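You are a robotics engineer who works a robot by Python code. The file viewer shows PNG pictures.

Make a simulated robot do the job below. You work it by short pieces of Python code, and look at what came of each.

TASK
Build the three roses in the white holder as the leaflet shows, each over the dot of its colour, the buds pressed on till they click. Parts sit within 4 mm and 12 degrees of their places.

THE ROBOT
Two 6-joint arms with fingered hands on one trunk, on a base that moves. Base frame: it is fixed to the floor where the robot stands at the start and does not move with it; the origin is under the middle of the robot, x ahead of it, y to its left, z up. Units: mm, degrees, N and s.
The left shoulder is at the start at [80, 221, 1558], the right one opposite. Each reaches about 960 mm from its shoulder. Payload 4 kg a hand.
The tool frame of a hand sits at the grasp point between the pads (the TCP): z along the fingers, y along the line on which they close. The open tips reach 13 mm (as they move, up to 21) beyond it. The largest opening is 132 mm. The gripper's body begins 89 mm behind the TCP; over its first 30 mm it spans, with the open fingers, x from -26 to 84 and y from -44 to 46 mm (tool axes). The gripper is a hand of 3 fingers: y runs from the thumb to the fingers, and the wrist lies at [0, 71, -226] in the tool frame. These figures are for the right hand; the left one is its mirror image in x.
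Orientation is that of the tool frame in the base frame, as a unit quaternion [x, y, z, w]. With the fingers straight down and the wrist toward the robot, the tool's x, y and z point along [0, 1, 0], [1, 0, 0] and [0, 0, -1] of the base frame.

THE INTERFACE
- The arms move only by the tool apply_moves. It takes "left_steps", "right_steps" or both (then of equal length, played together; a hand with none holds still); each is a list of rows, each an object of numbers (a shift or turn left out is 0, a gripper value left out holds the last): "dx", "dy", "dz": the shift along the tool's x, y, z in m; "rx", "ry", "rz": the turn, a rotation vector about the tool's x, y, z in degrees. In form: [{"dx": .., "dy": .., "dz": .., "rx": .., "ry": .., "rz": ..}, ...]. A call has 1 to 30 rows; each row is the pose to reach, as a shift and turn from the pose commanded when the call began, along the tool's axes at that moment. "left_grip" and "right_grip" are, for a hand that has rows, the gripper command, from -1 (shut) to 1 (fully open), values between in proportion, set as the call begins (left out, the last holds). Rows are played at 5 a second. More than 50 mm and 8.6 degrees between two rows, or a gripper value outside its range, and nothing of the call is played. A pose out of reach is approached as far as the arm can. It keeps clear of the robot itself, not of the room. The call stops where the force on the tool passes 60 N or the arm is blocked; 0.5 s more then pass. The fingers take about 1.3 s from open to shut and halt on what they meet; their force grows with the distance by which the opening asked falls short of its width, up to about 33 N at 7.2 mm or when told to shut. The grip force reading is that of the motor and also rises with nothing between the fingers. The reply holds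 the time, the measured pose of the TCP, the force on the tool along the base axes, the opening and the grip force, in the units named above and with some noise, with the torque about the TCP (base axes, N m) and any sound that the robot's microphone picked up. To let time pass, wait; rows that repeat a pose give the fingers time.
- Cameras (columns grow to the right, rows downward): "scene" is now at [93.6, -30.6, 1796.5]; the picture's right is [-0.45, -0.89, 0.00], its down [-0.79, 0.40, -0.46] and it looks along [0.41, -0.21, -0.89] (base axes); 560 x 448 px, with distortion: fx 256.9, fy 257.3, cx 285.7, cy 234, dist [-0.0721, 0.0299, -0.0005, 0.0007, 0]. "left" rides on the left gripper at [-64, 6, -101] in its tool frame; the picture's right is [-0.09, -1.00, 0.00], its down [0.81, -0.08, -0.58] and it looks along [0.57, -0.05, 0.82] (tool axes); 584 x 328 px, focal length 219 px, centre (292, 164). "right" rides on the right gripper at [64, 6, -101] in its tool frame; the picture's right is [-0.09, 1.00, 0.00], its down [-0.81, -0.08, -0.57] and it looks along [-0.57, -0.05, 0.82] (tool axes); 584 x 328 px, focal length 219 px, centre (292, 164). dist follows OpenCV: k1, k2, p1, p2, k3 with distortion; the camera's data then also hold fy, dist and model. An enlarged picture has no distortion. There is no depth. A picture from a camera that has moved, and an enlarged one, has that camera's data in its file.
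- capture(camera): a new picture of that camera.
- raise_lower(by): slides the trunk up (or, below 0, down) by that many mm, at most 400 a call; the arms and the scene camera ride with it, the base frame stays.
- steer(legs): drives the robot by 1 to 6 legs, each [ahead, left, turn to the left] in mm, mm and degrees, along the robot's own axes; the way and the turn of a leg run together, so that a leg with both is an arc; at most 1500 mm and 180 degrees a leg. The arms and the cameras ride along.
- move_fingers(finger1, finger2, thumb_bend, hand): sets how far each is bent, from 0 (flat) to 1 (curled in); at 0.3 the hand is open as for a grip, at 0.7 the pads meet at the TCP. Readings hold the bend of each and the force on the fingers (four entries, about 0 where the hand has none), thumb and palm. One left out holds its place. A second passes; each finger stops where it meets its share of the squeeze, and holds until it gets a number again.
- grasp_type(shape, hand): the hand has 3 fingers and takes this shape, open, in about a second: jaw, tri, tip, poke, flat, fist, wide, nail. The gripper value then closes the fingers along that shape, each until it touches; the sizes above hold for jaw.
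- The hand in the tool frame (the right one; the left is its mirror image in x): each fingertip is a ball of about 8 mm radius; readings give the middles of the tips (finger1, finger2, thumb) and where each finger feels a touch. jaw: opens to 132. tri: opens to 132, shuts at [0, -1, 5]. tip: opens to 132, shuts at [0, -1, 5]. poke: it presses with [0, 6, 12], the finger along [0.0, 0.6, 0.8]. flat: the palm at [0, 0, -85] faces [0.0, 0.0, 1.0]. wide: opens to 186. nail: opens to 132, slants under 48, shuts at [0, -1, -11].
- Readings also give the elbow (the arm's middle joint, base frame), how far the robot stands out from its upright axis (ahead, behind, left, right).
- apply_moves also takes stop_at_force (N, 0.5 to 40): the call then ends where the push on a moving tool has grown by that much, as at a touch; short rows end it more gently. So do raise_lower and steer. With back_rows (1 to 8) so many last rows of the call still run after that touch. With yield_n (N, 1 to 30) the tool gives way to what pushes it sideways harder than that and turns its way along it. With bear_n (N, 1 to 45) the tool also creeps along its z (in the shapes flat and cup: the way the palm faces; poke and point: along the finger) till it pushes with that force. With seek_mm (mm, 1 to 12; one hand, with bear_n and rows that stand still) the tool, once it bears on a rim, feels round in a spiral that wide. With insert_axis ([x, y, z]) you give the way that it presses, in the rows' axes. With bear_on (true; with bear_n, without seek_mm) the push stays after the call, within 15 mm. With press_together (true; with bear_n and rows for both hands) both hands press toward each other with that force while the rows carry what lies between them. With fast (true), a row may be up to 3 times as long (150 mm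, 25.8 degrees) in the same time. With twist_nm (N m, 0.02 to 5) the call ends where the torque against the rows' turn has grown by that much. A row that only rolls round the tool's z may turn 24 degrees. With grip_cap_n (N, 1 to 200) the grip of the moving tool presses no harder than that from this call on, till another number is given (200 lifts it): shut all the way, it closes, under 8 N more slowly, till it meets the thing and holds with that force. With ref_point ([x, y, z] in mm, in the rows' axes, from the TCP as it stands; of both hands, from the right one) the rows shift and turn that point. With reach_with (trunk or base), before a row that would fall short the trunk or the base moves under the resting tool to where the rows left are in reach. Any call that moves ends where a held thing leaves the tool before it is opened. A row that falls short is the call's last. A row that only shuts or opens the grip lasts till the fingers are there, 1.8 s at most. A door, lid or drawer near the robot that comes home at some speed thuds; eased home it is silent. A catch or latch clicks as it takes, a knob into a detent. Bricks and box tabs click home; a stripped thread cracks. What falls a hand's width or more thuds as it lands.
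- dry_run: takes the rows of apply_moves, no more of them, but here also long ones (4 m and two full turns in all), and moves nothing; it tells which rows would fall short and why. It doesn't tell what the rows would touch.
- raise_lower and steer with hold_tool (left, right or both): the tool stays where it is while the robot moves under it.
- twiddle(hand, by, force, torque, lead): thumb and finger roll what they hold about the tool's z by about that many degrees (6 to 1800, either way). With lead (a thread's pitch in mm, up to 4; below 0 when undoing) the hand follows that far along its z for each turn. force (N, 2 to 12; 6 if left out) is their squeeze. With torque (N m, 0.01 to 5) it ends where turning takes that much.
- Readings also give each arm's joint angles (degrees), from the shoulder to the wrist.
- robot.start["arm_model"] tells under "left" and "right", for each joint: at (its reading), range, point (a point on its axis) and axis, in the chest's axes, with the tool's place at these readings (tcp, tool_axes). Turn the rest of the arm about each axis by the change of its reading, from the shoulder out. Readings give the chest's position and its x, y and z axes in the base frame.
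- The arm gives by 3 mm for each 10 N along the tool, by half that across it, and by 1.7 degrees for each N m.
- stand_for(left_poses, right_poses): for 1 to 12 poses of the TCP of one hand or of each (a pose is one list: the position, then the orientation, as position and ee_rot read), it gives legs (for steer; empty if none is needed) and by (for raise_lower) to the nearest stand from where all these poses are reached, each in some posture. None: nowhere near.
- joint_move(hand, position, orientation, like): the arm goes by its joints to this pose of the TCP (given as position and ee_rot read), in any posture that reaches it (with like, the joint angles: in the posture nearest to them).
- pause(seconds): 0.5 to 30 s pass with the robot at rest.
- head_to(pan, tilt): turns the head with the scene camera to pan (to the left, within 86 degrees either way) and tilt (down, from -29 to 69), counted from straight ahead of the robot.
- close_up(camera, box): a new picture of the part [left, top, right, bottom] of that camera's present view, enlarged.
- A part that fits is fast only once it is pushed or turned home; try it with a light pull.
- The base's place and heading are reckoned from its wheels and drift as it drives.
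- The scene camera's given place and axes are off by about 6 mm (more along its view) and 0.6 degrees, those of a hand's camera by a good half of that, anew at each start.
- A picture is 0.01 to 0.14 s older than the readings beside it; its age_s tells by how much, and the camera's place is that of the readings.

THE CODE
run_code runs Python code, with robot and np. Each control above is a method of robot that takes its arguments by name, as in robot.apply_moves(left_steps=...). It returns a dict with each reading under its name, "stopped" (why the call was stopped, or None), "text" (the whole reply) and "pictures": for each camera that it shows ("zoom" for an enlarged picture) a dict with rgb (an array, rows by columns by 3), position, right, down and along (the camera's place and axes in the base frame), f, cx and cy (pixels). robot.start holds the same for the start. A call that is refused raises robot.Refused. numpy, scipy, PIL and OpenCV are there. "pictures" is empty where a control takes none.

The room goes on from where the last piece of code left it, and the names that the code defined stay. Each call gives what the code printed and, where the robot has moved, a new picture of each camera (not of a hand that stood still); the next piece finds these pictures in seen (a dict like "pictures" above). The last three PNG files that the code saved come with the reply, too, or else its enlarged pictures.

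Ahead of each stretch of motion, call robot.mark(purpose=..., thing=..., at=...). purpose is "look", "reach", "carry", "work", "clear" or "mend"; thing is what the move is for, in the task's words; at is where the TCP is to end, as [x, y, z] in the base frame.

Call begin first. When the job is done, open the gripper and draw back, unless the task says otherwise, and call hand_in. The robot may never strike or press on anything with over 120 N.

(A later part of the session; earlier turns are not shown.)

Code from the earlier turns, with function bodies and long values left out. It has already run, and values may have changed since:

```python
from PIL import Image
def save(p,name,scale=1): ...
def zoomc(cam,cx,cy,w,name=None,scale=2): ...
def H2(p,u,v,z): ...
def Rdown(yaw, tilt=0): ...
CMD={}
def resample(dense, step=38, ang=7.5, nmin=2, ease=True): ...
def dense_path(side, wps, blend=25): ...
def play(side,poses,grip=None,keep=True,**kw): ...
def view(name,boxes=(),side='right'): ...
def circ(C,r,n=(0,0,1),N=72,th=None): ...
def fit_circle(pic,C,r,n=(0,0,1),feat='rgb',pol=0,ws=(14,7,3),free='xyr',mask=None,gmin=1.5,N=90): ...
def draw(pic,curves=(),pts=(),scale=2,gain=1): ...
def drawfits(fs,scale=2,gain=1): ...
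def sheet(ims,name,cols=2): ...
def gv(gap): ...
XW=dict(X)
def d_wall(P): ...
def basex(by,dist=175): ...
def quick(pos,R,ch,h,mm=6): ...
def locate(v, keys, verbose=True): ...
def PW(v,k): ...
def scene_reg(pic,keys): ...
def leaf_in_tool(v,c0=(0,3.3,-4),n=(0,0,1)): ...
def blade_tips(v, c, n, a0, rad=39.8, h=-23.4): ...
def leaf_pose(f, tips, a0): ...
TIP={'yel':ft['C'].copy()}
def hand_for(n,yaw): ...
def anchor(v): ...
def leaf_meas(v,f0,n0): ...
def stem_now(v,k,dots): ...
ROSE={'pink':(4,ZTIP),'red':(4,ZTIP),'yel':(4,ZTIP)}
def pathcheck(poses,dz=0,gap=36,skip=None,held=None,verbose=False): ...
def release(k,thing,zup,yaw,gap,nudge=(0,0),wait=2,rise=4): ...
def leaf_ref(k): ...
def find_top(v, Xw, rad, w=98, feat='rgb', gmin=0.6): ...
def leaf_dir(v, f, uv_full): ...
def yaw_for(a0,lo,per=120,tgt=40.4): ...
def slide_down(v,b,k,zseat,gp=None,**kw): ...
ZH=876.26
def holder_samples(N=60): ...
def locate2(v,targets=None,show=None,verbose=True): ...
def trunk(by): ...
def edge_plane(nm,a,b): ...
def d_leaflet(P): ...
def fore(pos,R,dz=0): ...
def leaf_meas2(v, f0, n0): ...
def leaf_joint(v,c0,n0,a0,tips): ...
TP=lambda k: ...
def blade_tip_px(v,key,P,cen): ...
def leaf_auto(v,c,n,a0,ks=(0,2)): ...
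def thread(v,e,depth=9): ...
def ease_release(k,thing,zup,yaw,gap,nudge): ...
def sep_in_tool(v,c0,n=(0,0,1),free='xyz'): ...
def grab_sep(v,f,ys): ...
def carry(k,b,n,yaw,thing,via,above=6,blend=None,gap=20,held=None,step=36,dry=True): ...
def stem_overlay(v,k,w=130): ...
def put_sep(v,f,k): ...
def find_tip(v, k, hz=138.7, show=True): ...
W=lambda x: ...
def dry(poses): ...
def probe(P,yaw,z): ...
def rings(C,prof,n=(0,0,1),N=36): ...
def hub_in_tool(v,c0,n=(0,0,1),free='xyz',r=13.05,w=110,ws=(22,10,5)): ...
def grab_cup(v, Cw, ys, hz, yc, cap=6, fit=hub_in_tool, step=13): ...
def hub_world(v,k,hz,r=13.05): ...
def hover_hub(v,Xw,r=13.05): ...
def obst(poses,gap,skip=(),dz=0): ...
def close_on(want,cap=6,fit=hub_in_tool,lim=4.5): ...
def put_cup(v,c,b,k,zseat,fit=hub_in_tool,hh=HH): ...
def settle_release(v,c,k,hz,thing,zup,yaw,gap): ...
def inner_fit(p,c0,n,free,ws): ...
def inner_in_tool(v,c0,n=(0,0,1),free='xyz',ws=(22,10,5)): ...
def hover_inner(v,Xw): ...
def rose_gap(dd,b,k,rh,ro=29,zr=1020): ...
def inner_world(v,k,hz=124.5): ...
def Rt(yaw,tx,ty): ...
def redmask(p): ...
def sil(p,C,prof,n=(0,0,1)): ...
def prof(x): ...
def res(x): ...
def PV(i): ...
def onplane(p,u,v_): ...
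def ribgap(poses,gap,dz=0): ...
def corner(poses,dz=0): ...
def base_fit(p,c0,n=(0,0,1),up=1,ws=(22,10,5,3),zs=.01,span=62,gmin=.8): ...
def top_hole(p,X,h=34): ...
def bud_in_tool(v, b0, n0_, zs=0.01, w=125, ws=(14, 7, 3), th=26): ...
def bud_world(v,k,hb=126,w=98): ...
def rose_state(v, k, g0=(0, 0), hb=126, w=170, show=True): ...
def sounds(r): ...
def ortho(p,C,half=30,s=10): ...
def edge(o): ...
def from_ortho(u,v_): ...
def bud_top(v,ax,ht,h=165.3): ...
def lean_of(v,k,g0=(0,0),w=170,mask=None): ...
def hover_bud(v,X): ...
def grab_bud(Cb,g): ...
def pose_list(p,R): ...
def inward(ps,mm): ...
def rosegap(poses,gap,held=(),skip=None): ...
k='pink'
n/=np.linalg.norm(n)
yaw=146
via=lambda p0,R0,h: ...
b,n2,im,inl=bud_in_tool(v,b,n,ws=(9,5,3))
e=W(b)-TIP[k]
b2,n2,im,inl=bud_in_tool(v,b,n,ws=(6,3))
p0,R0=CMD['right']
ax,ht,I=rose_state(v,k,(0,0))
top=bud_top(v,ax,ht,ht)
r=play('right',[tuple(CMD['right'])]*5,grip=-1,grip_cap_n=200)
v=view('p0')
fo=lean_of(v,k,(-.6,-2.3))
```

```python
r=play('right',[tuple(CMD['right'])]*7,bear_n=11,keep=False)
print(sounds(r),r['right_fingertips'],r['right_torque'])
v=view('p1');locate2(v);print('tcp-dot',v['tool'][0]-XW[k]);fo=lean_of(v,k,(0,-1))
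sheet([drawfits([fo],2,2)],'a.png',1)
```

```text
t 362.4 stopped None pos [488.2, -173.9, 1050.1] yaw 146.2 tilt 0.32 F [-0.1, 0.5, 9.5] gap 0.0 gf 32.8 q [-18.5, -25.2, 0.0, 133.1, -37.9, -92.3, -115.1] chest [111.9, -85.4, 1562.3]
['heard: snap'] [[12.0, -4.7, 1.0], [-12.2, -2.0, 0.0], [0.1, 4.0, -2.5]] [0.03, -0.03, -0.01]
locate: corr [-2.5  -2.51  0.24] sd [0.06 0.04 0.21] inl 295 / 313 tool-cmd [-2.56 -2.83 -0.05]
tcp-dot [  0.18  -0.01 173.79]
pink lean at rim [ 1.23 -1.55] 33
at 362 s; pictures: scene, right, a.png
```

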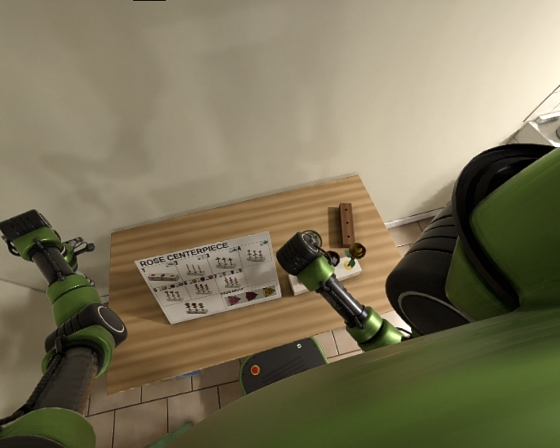

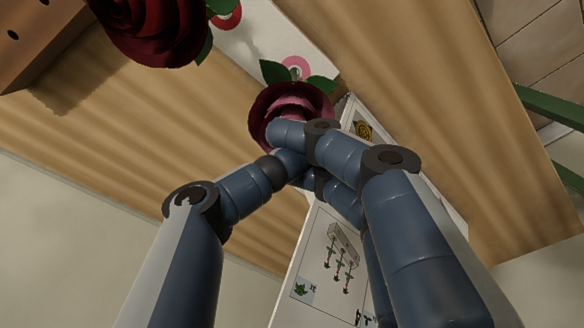

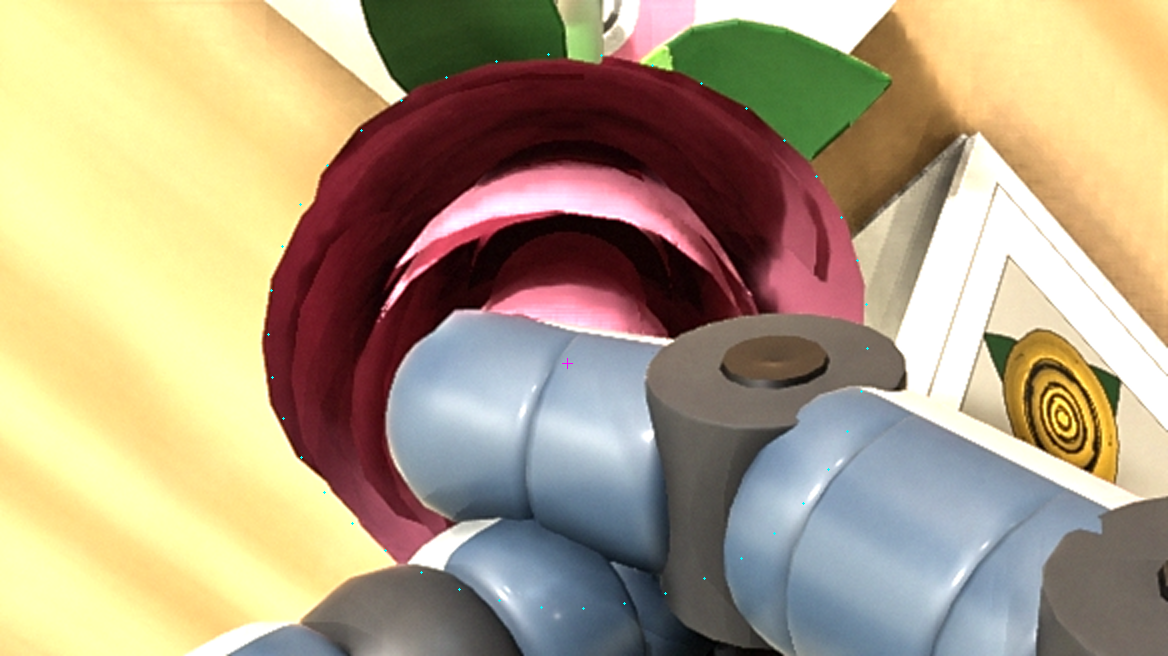

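```python
anchor(v);p0,R0=CMD['right'];sag=max(0,r['right_force'][2])*.3
robot.mark(purpose='clear',thing='pink bud',at=list(p0+[0,0,22]))
r=play('right',[(p0+[0,0,z],R0) for z in (sag,sag+3,sag+9,sag+16)]);print(sounds(r))
CMD['right'][0]=CMD['right'][0]-[0,0,sag]
r=play('right',[(CMD['right'][0]+[0,0,z],R0) for z in (3,6)],grip=gv(60));print(sounds(r))
v=view('p2');locate2(v);print('tcp-dot',v['tool'][0]-XW[k])
ax,ht,I=rose_state(v,k,(0,0),hb=126);sheet(I,'a.png')
```

```text
t 363.8 stopped None pos [486.9, -176.8, 1065.1] yaw 146.2 tilt 0.23 F [0.3, 0.5, -0.6] gap 0.0 gf 32.7 q [-18.3, -24.6, 0.0, 135.3, -38.0, -94.6, -117.0] chest [113.8, -84.1, 1561.6]
   meas-cmd [ 1.26 -0.07 -3.8 ] [-0.11  0.2  -0.  ]
[]
t 364.9 stopped None pos [488.7, -175.9, 1070.4] yaw 146.2 tilt 0.23 F [0.4, 0.2, 1.2] gap 59.3 gf 0.0 q [-18.5, -24.3, 0.0, 136.2, -38.1, -95.6, -117.6] chest [113.7, -84.1, 1561.6]
   meas-cmd [ 3.06  0.83 -1.65] [-0.11  0.2  -0.  ]
[]
locate: corr [-2.52 -0.86  0.21] sd [0.07 0.05 0.25] inl 267 / 284 tool-cmd [-0.81 -0.35 -1.29]
tcp-dot [ -0.63  -0.36 194.5 ]
pink lean at rim [-1.04 -1.46] 33 top h 168.4 miss px 3.7
at 365 s; pictures: scene, right, a.png
```

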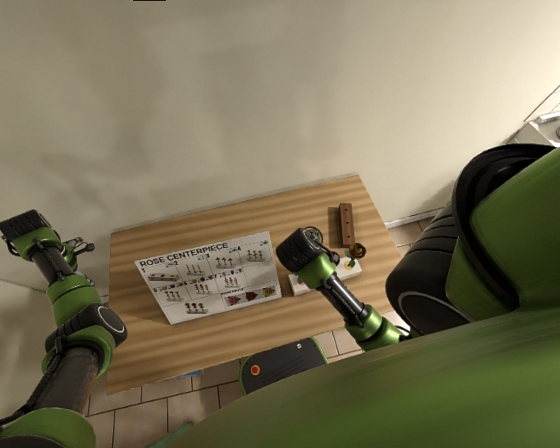

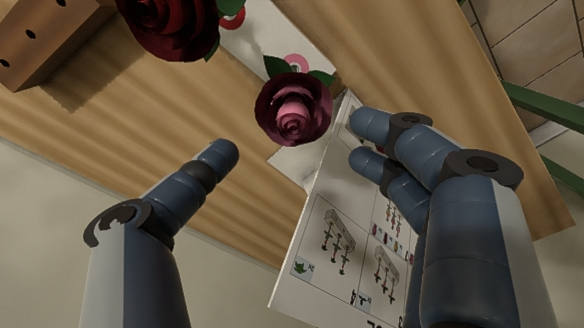

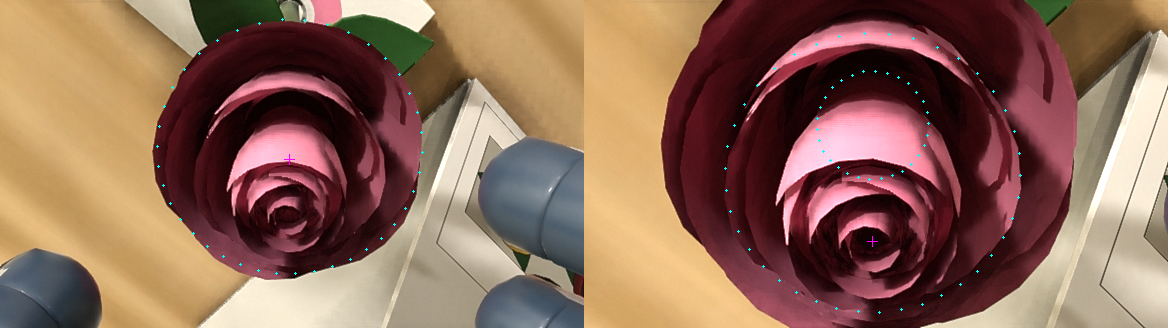

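```python
anchor(v);ROSE['pink']=(26,1042.);BUDS=['yel','red','pink']
for P_ in ([345,-200,950],[340,-230,960],[335,-240,990],[330,-250,1000],[340,-180,930]):
    for ye in (105,115,125):
        e_=(np.array(P_,float),Rdown(ye))
        dd=dense_path('right',[(np.r_[410,-190,1068],143),e_],blend=45);ps=resample(dd,step=38)
        print(P_,ye,len(ps),pathcheck(ps,gap=132)['j'],rosegap(dd[2:],132),rosegap([e_],132),dry(ps)[:40])
```

```text
[345, -200, 950] 105 8 0 19.3 65.2 every row is in reach
[345, -200, 950] 115 7 4 18.9 63.1 every row is in reach
[345, -200, 950] 125 7 7 15.9 49.0 every row is in reach
[340, -230, 960] 105 8 3 19.4 79.8 every row is in reach
[340, -230, 960] 115 7 7 19.0 74.2 every row is in reach
[340, -230, 960] 125 7 7 18.3 58.9 every row is in reach
[335, -240, 990] 105 8 0 22.6 98.4 every row is in reach
[335, -240, 990] 115 7 4 22.1 86.7 every row is in reach
[335, -240, 990] 125 7 7 21.5 72.0 every row is in reach
[330, -250, 1000] 105 8 0 22.9 109.7 every row is in reach
[330, -250, 1000] 115 7 4 23.1 96.9 every row is in reach
[330, -250, 1000] 125 7 6 23.0 83.6 every row is in reach
[340, -180, 930] 105 8 -1 19.7 64.2 every row is in reach
[340, -180, 930] 115 8 3 17.7 64.2 every row is in reach
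[340, -180, 930] 125 8 7 15.6 55.1 every row is in reach
at 365 s; pictures: scene
```

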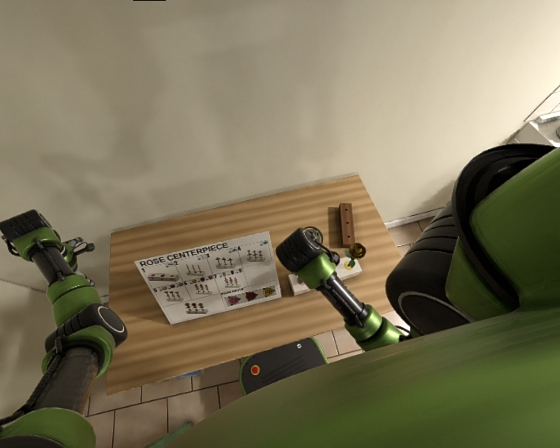

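```python
e_=(np.array([332.,-248,998]),Rdown(120))
dd=dense_path('right',[(np.r_[408,-190,1069],143),e_],blend=45);ps=resample(dd,step=36)
print(pathcheck(ps,gap=132),rosegap(dd[2:],132),rosegap([e_],132));assert dry(ps).startswith('every')
robot.mark(purpose='clear',thing='roses',at=list(e_[0]))
r=play('right',ps,grip=1);print(sounds(r))
SC2=zoomc('scene',328,266,94,'a.png',2)
save(robot.capture(camera='scene')['pictures']['scene'],'b.png',2)
```

```text
{'j': 6, 'leaflet': 131, 'wall': 387, 'rose': 13} 24.2 87.6
t 366.9 stopped None pos [333.0, -245.0, 999.8] yaw 119.7 tilt 0.26 F [-0.1, -0.5, -0.3] gap 131.0 gf 0.1 q [-46.1, -47.4, 0.0, 134.5, -33.4, -109.6, -59.1] chest [113.5, -85.0, 1561.0]
   meas-cmd [1.  3.  1.8] [ 0.19  0.17 -0.34]
[]
at 367 s; pictures: scene, right, a.png, b.png
```

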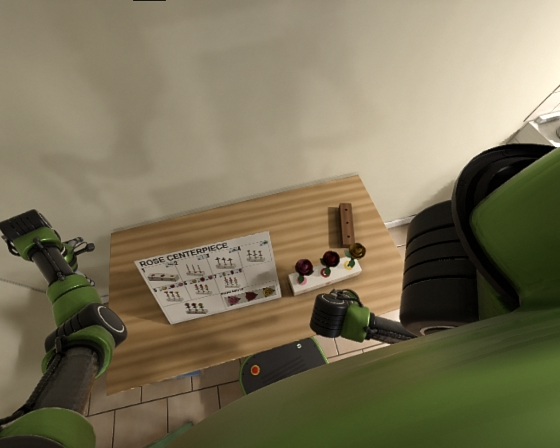

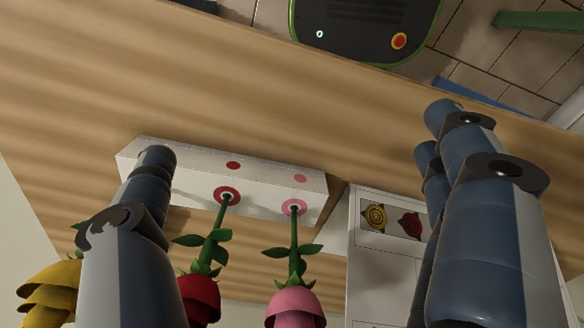

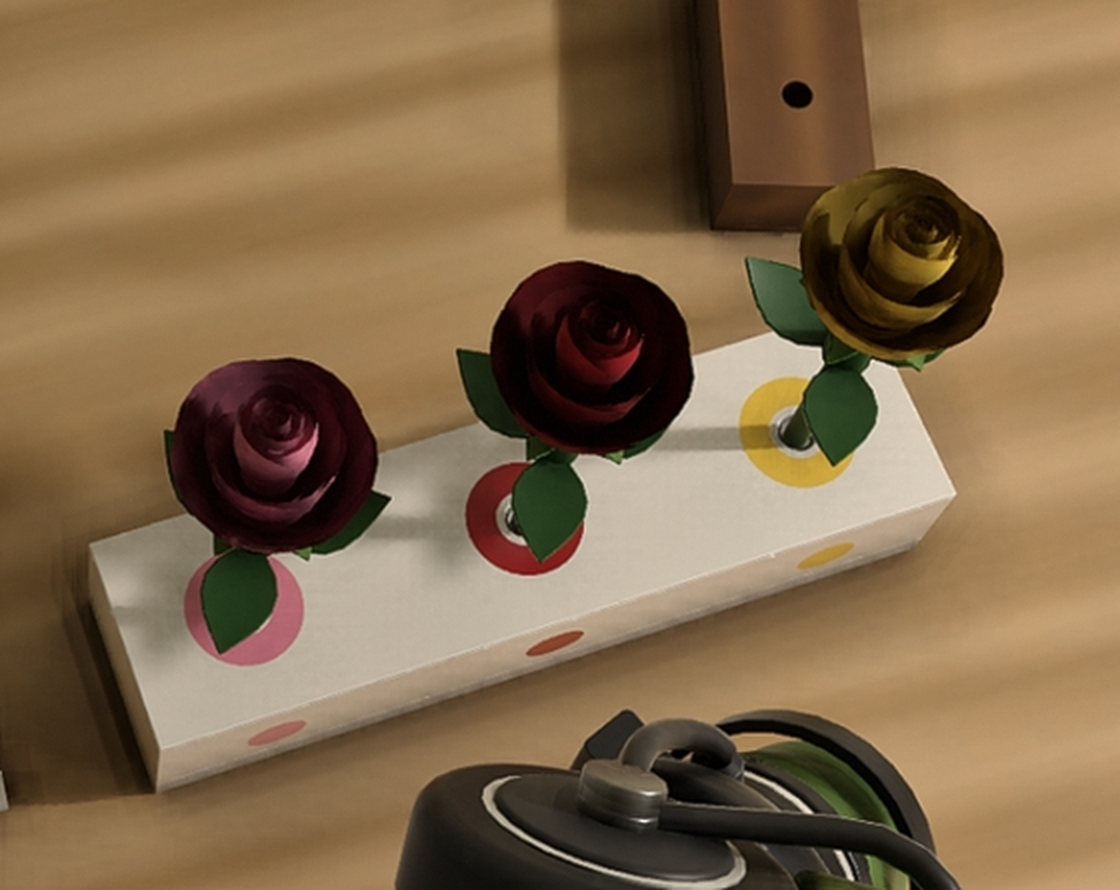

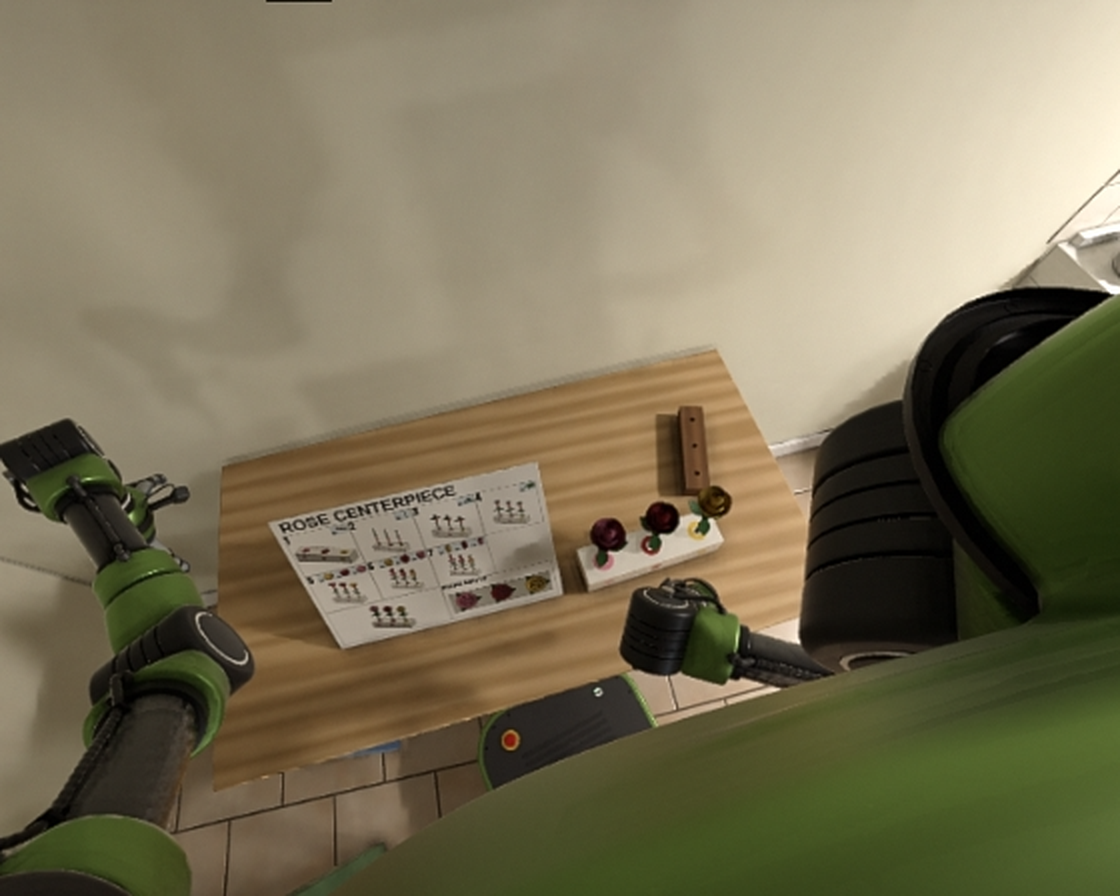

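```python
r=robot.pause(seconds=3);print(sounds(r))
SC3=zoomc('scene',328,266,94)
q=scene_reg(SC3,['red','yel'])
cur=[];pts=[]
for kk in ('pink','red','yel'):
    fo=fit_circle(q,XW[kk]+[0,0,141],28.3,free='xy',ws=(10,6,4),gmin=2,N=120)
    print(kk,'rim off the upright axis',(fo['C']-XW[kk])[:2],fo['inl'])
    cur+=[circ(XW[kk]+[0,0,141],28.3,N=50)];pts+=[XW[kk]+[0,0,165]]
    a0=np.radians(40.4+np.array([0,120,240]));pts+=[XW[kk]+[42*np.cos(a),42*np.sin(a),88] for a in a0]
Image.fromarray(draw(q,cur,pts,2,1.5)).save('a.png')
z1=zoomc('right',250,255,230,'b.png',2)
print('change during the wait',np.abs(SC3['rgb'].astype(int)-SC2['rgb']).mean())
```

```text
[]
scene red [0.94 0.39 0.  ] 75
scene yel [0.73 0.99 0.  ] 72
pink rim off the upright axis [-0.07 -1.01] 87
red rim off the upright axis [-0.77  0.12] 63
yel rim off the upright axis [-0.89  1.8 ] 66
change during the wait 1.6242388978063136
at 370 s; pictures: scene, a.png, b.png
```

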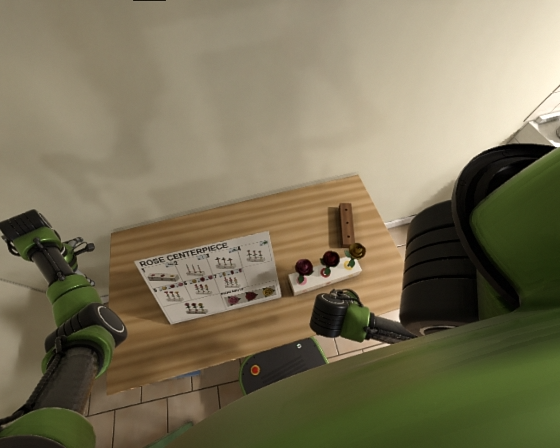

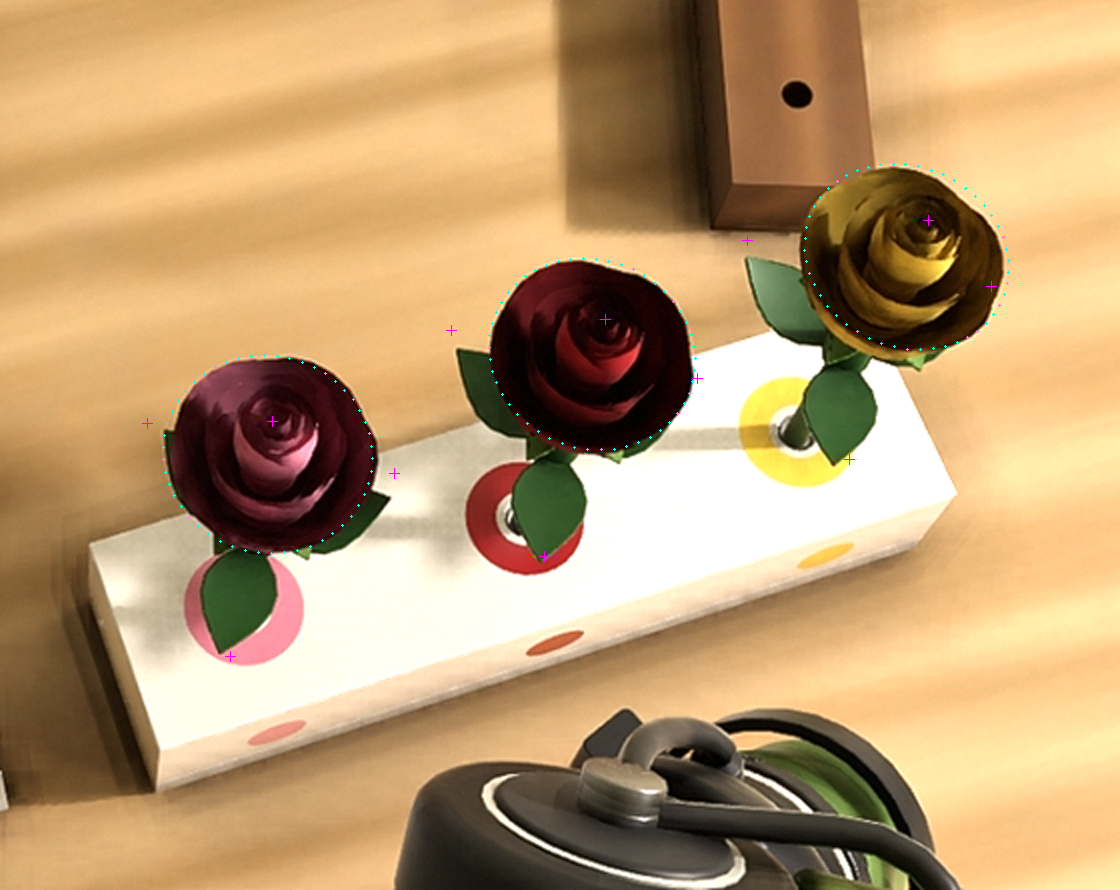

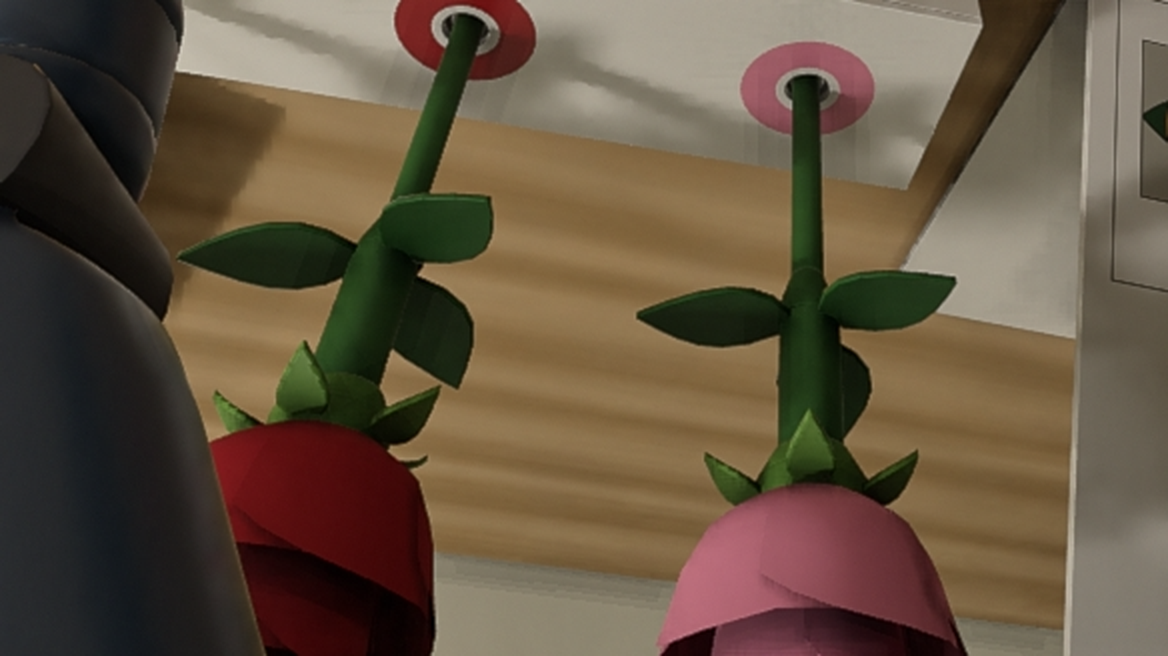

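```python
for kk,tips in (('pink',[(165,431),(390,494),(222,653)]),('red',[(457,349),(540,562)]),('yel',[(746,257),(833,465)])):
    o=[]
    for t in tips:
        X=H2(q,*t,ZH+77)-XW[kk];o.append((round(np.hypot(*X[:2]),1),round((np.degrees(np.arctan2(X[1],X[0]))-40.4+60)%120-60,1)))
    print(kk,'leaf tip radius, degrees off',o)
```

```text
pink leaf tip radius, degrees off [(np.float64(39.5), np.float64(-7.2)), (np.float64(41.0), np.float64(-3.1)), (np.float64(38.4), np.float64(-3.8))]
red leaf tip radius, degrees off [(np.float64(39.0), np.float64(-1.1)), (np.float64(40.1), np.float64(0.0))]
yel leaf tip radius, degrees off [(np.float64(40.2), np.float64(-0.9)), (np.float64(40.4), np.float64(-3.4))]
at 370 s; pictures: none, as the robot has not moved
```

Request:
hand_in()

```text
Handed in.
```

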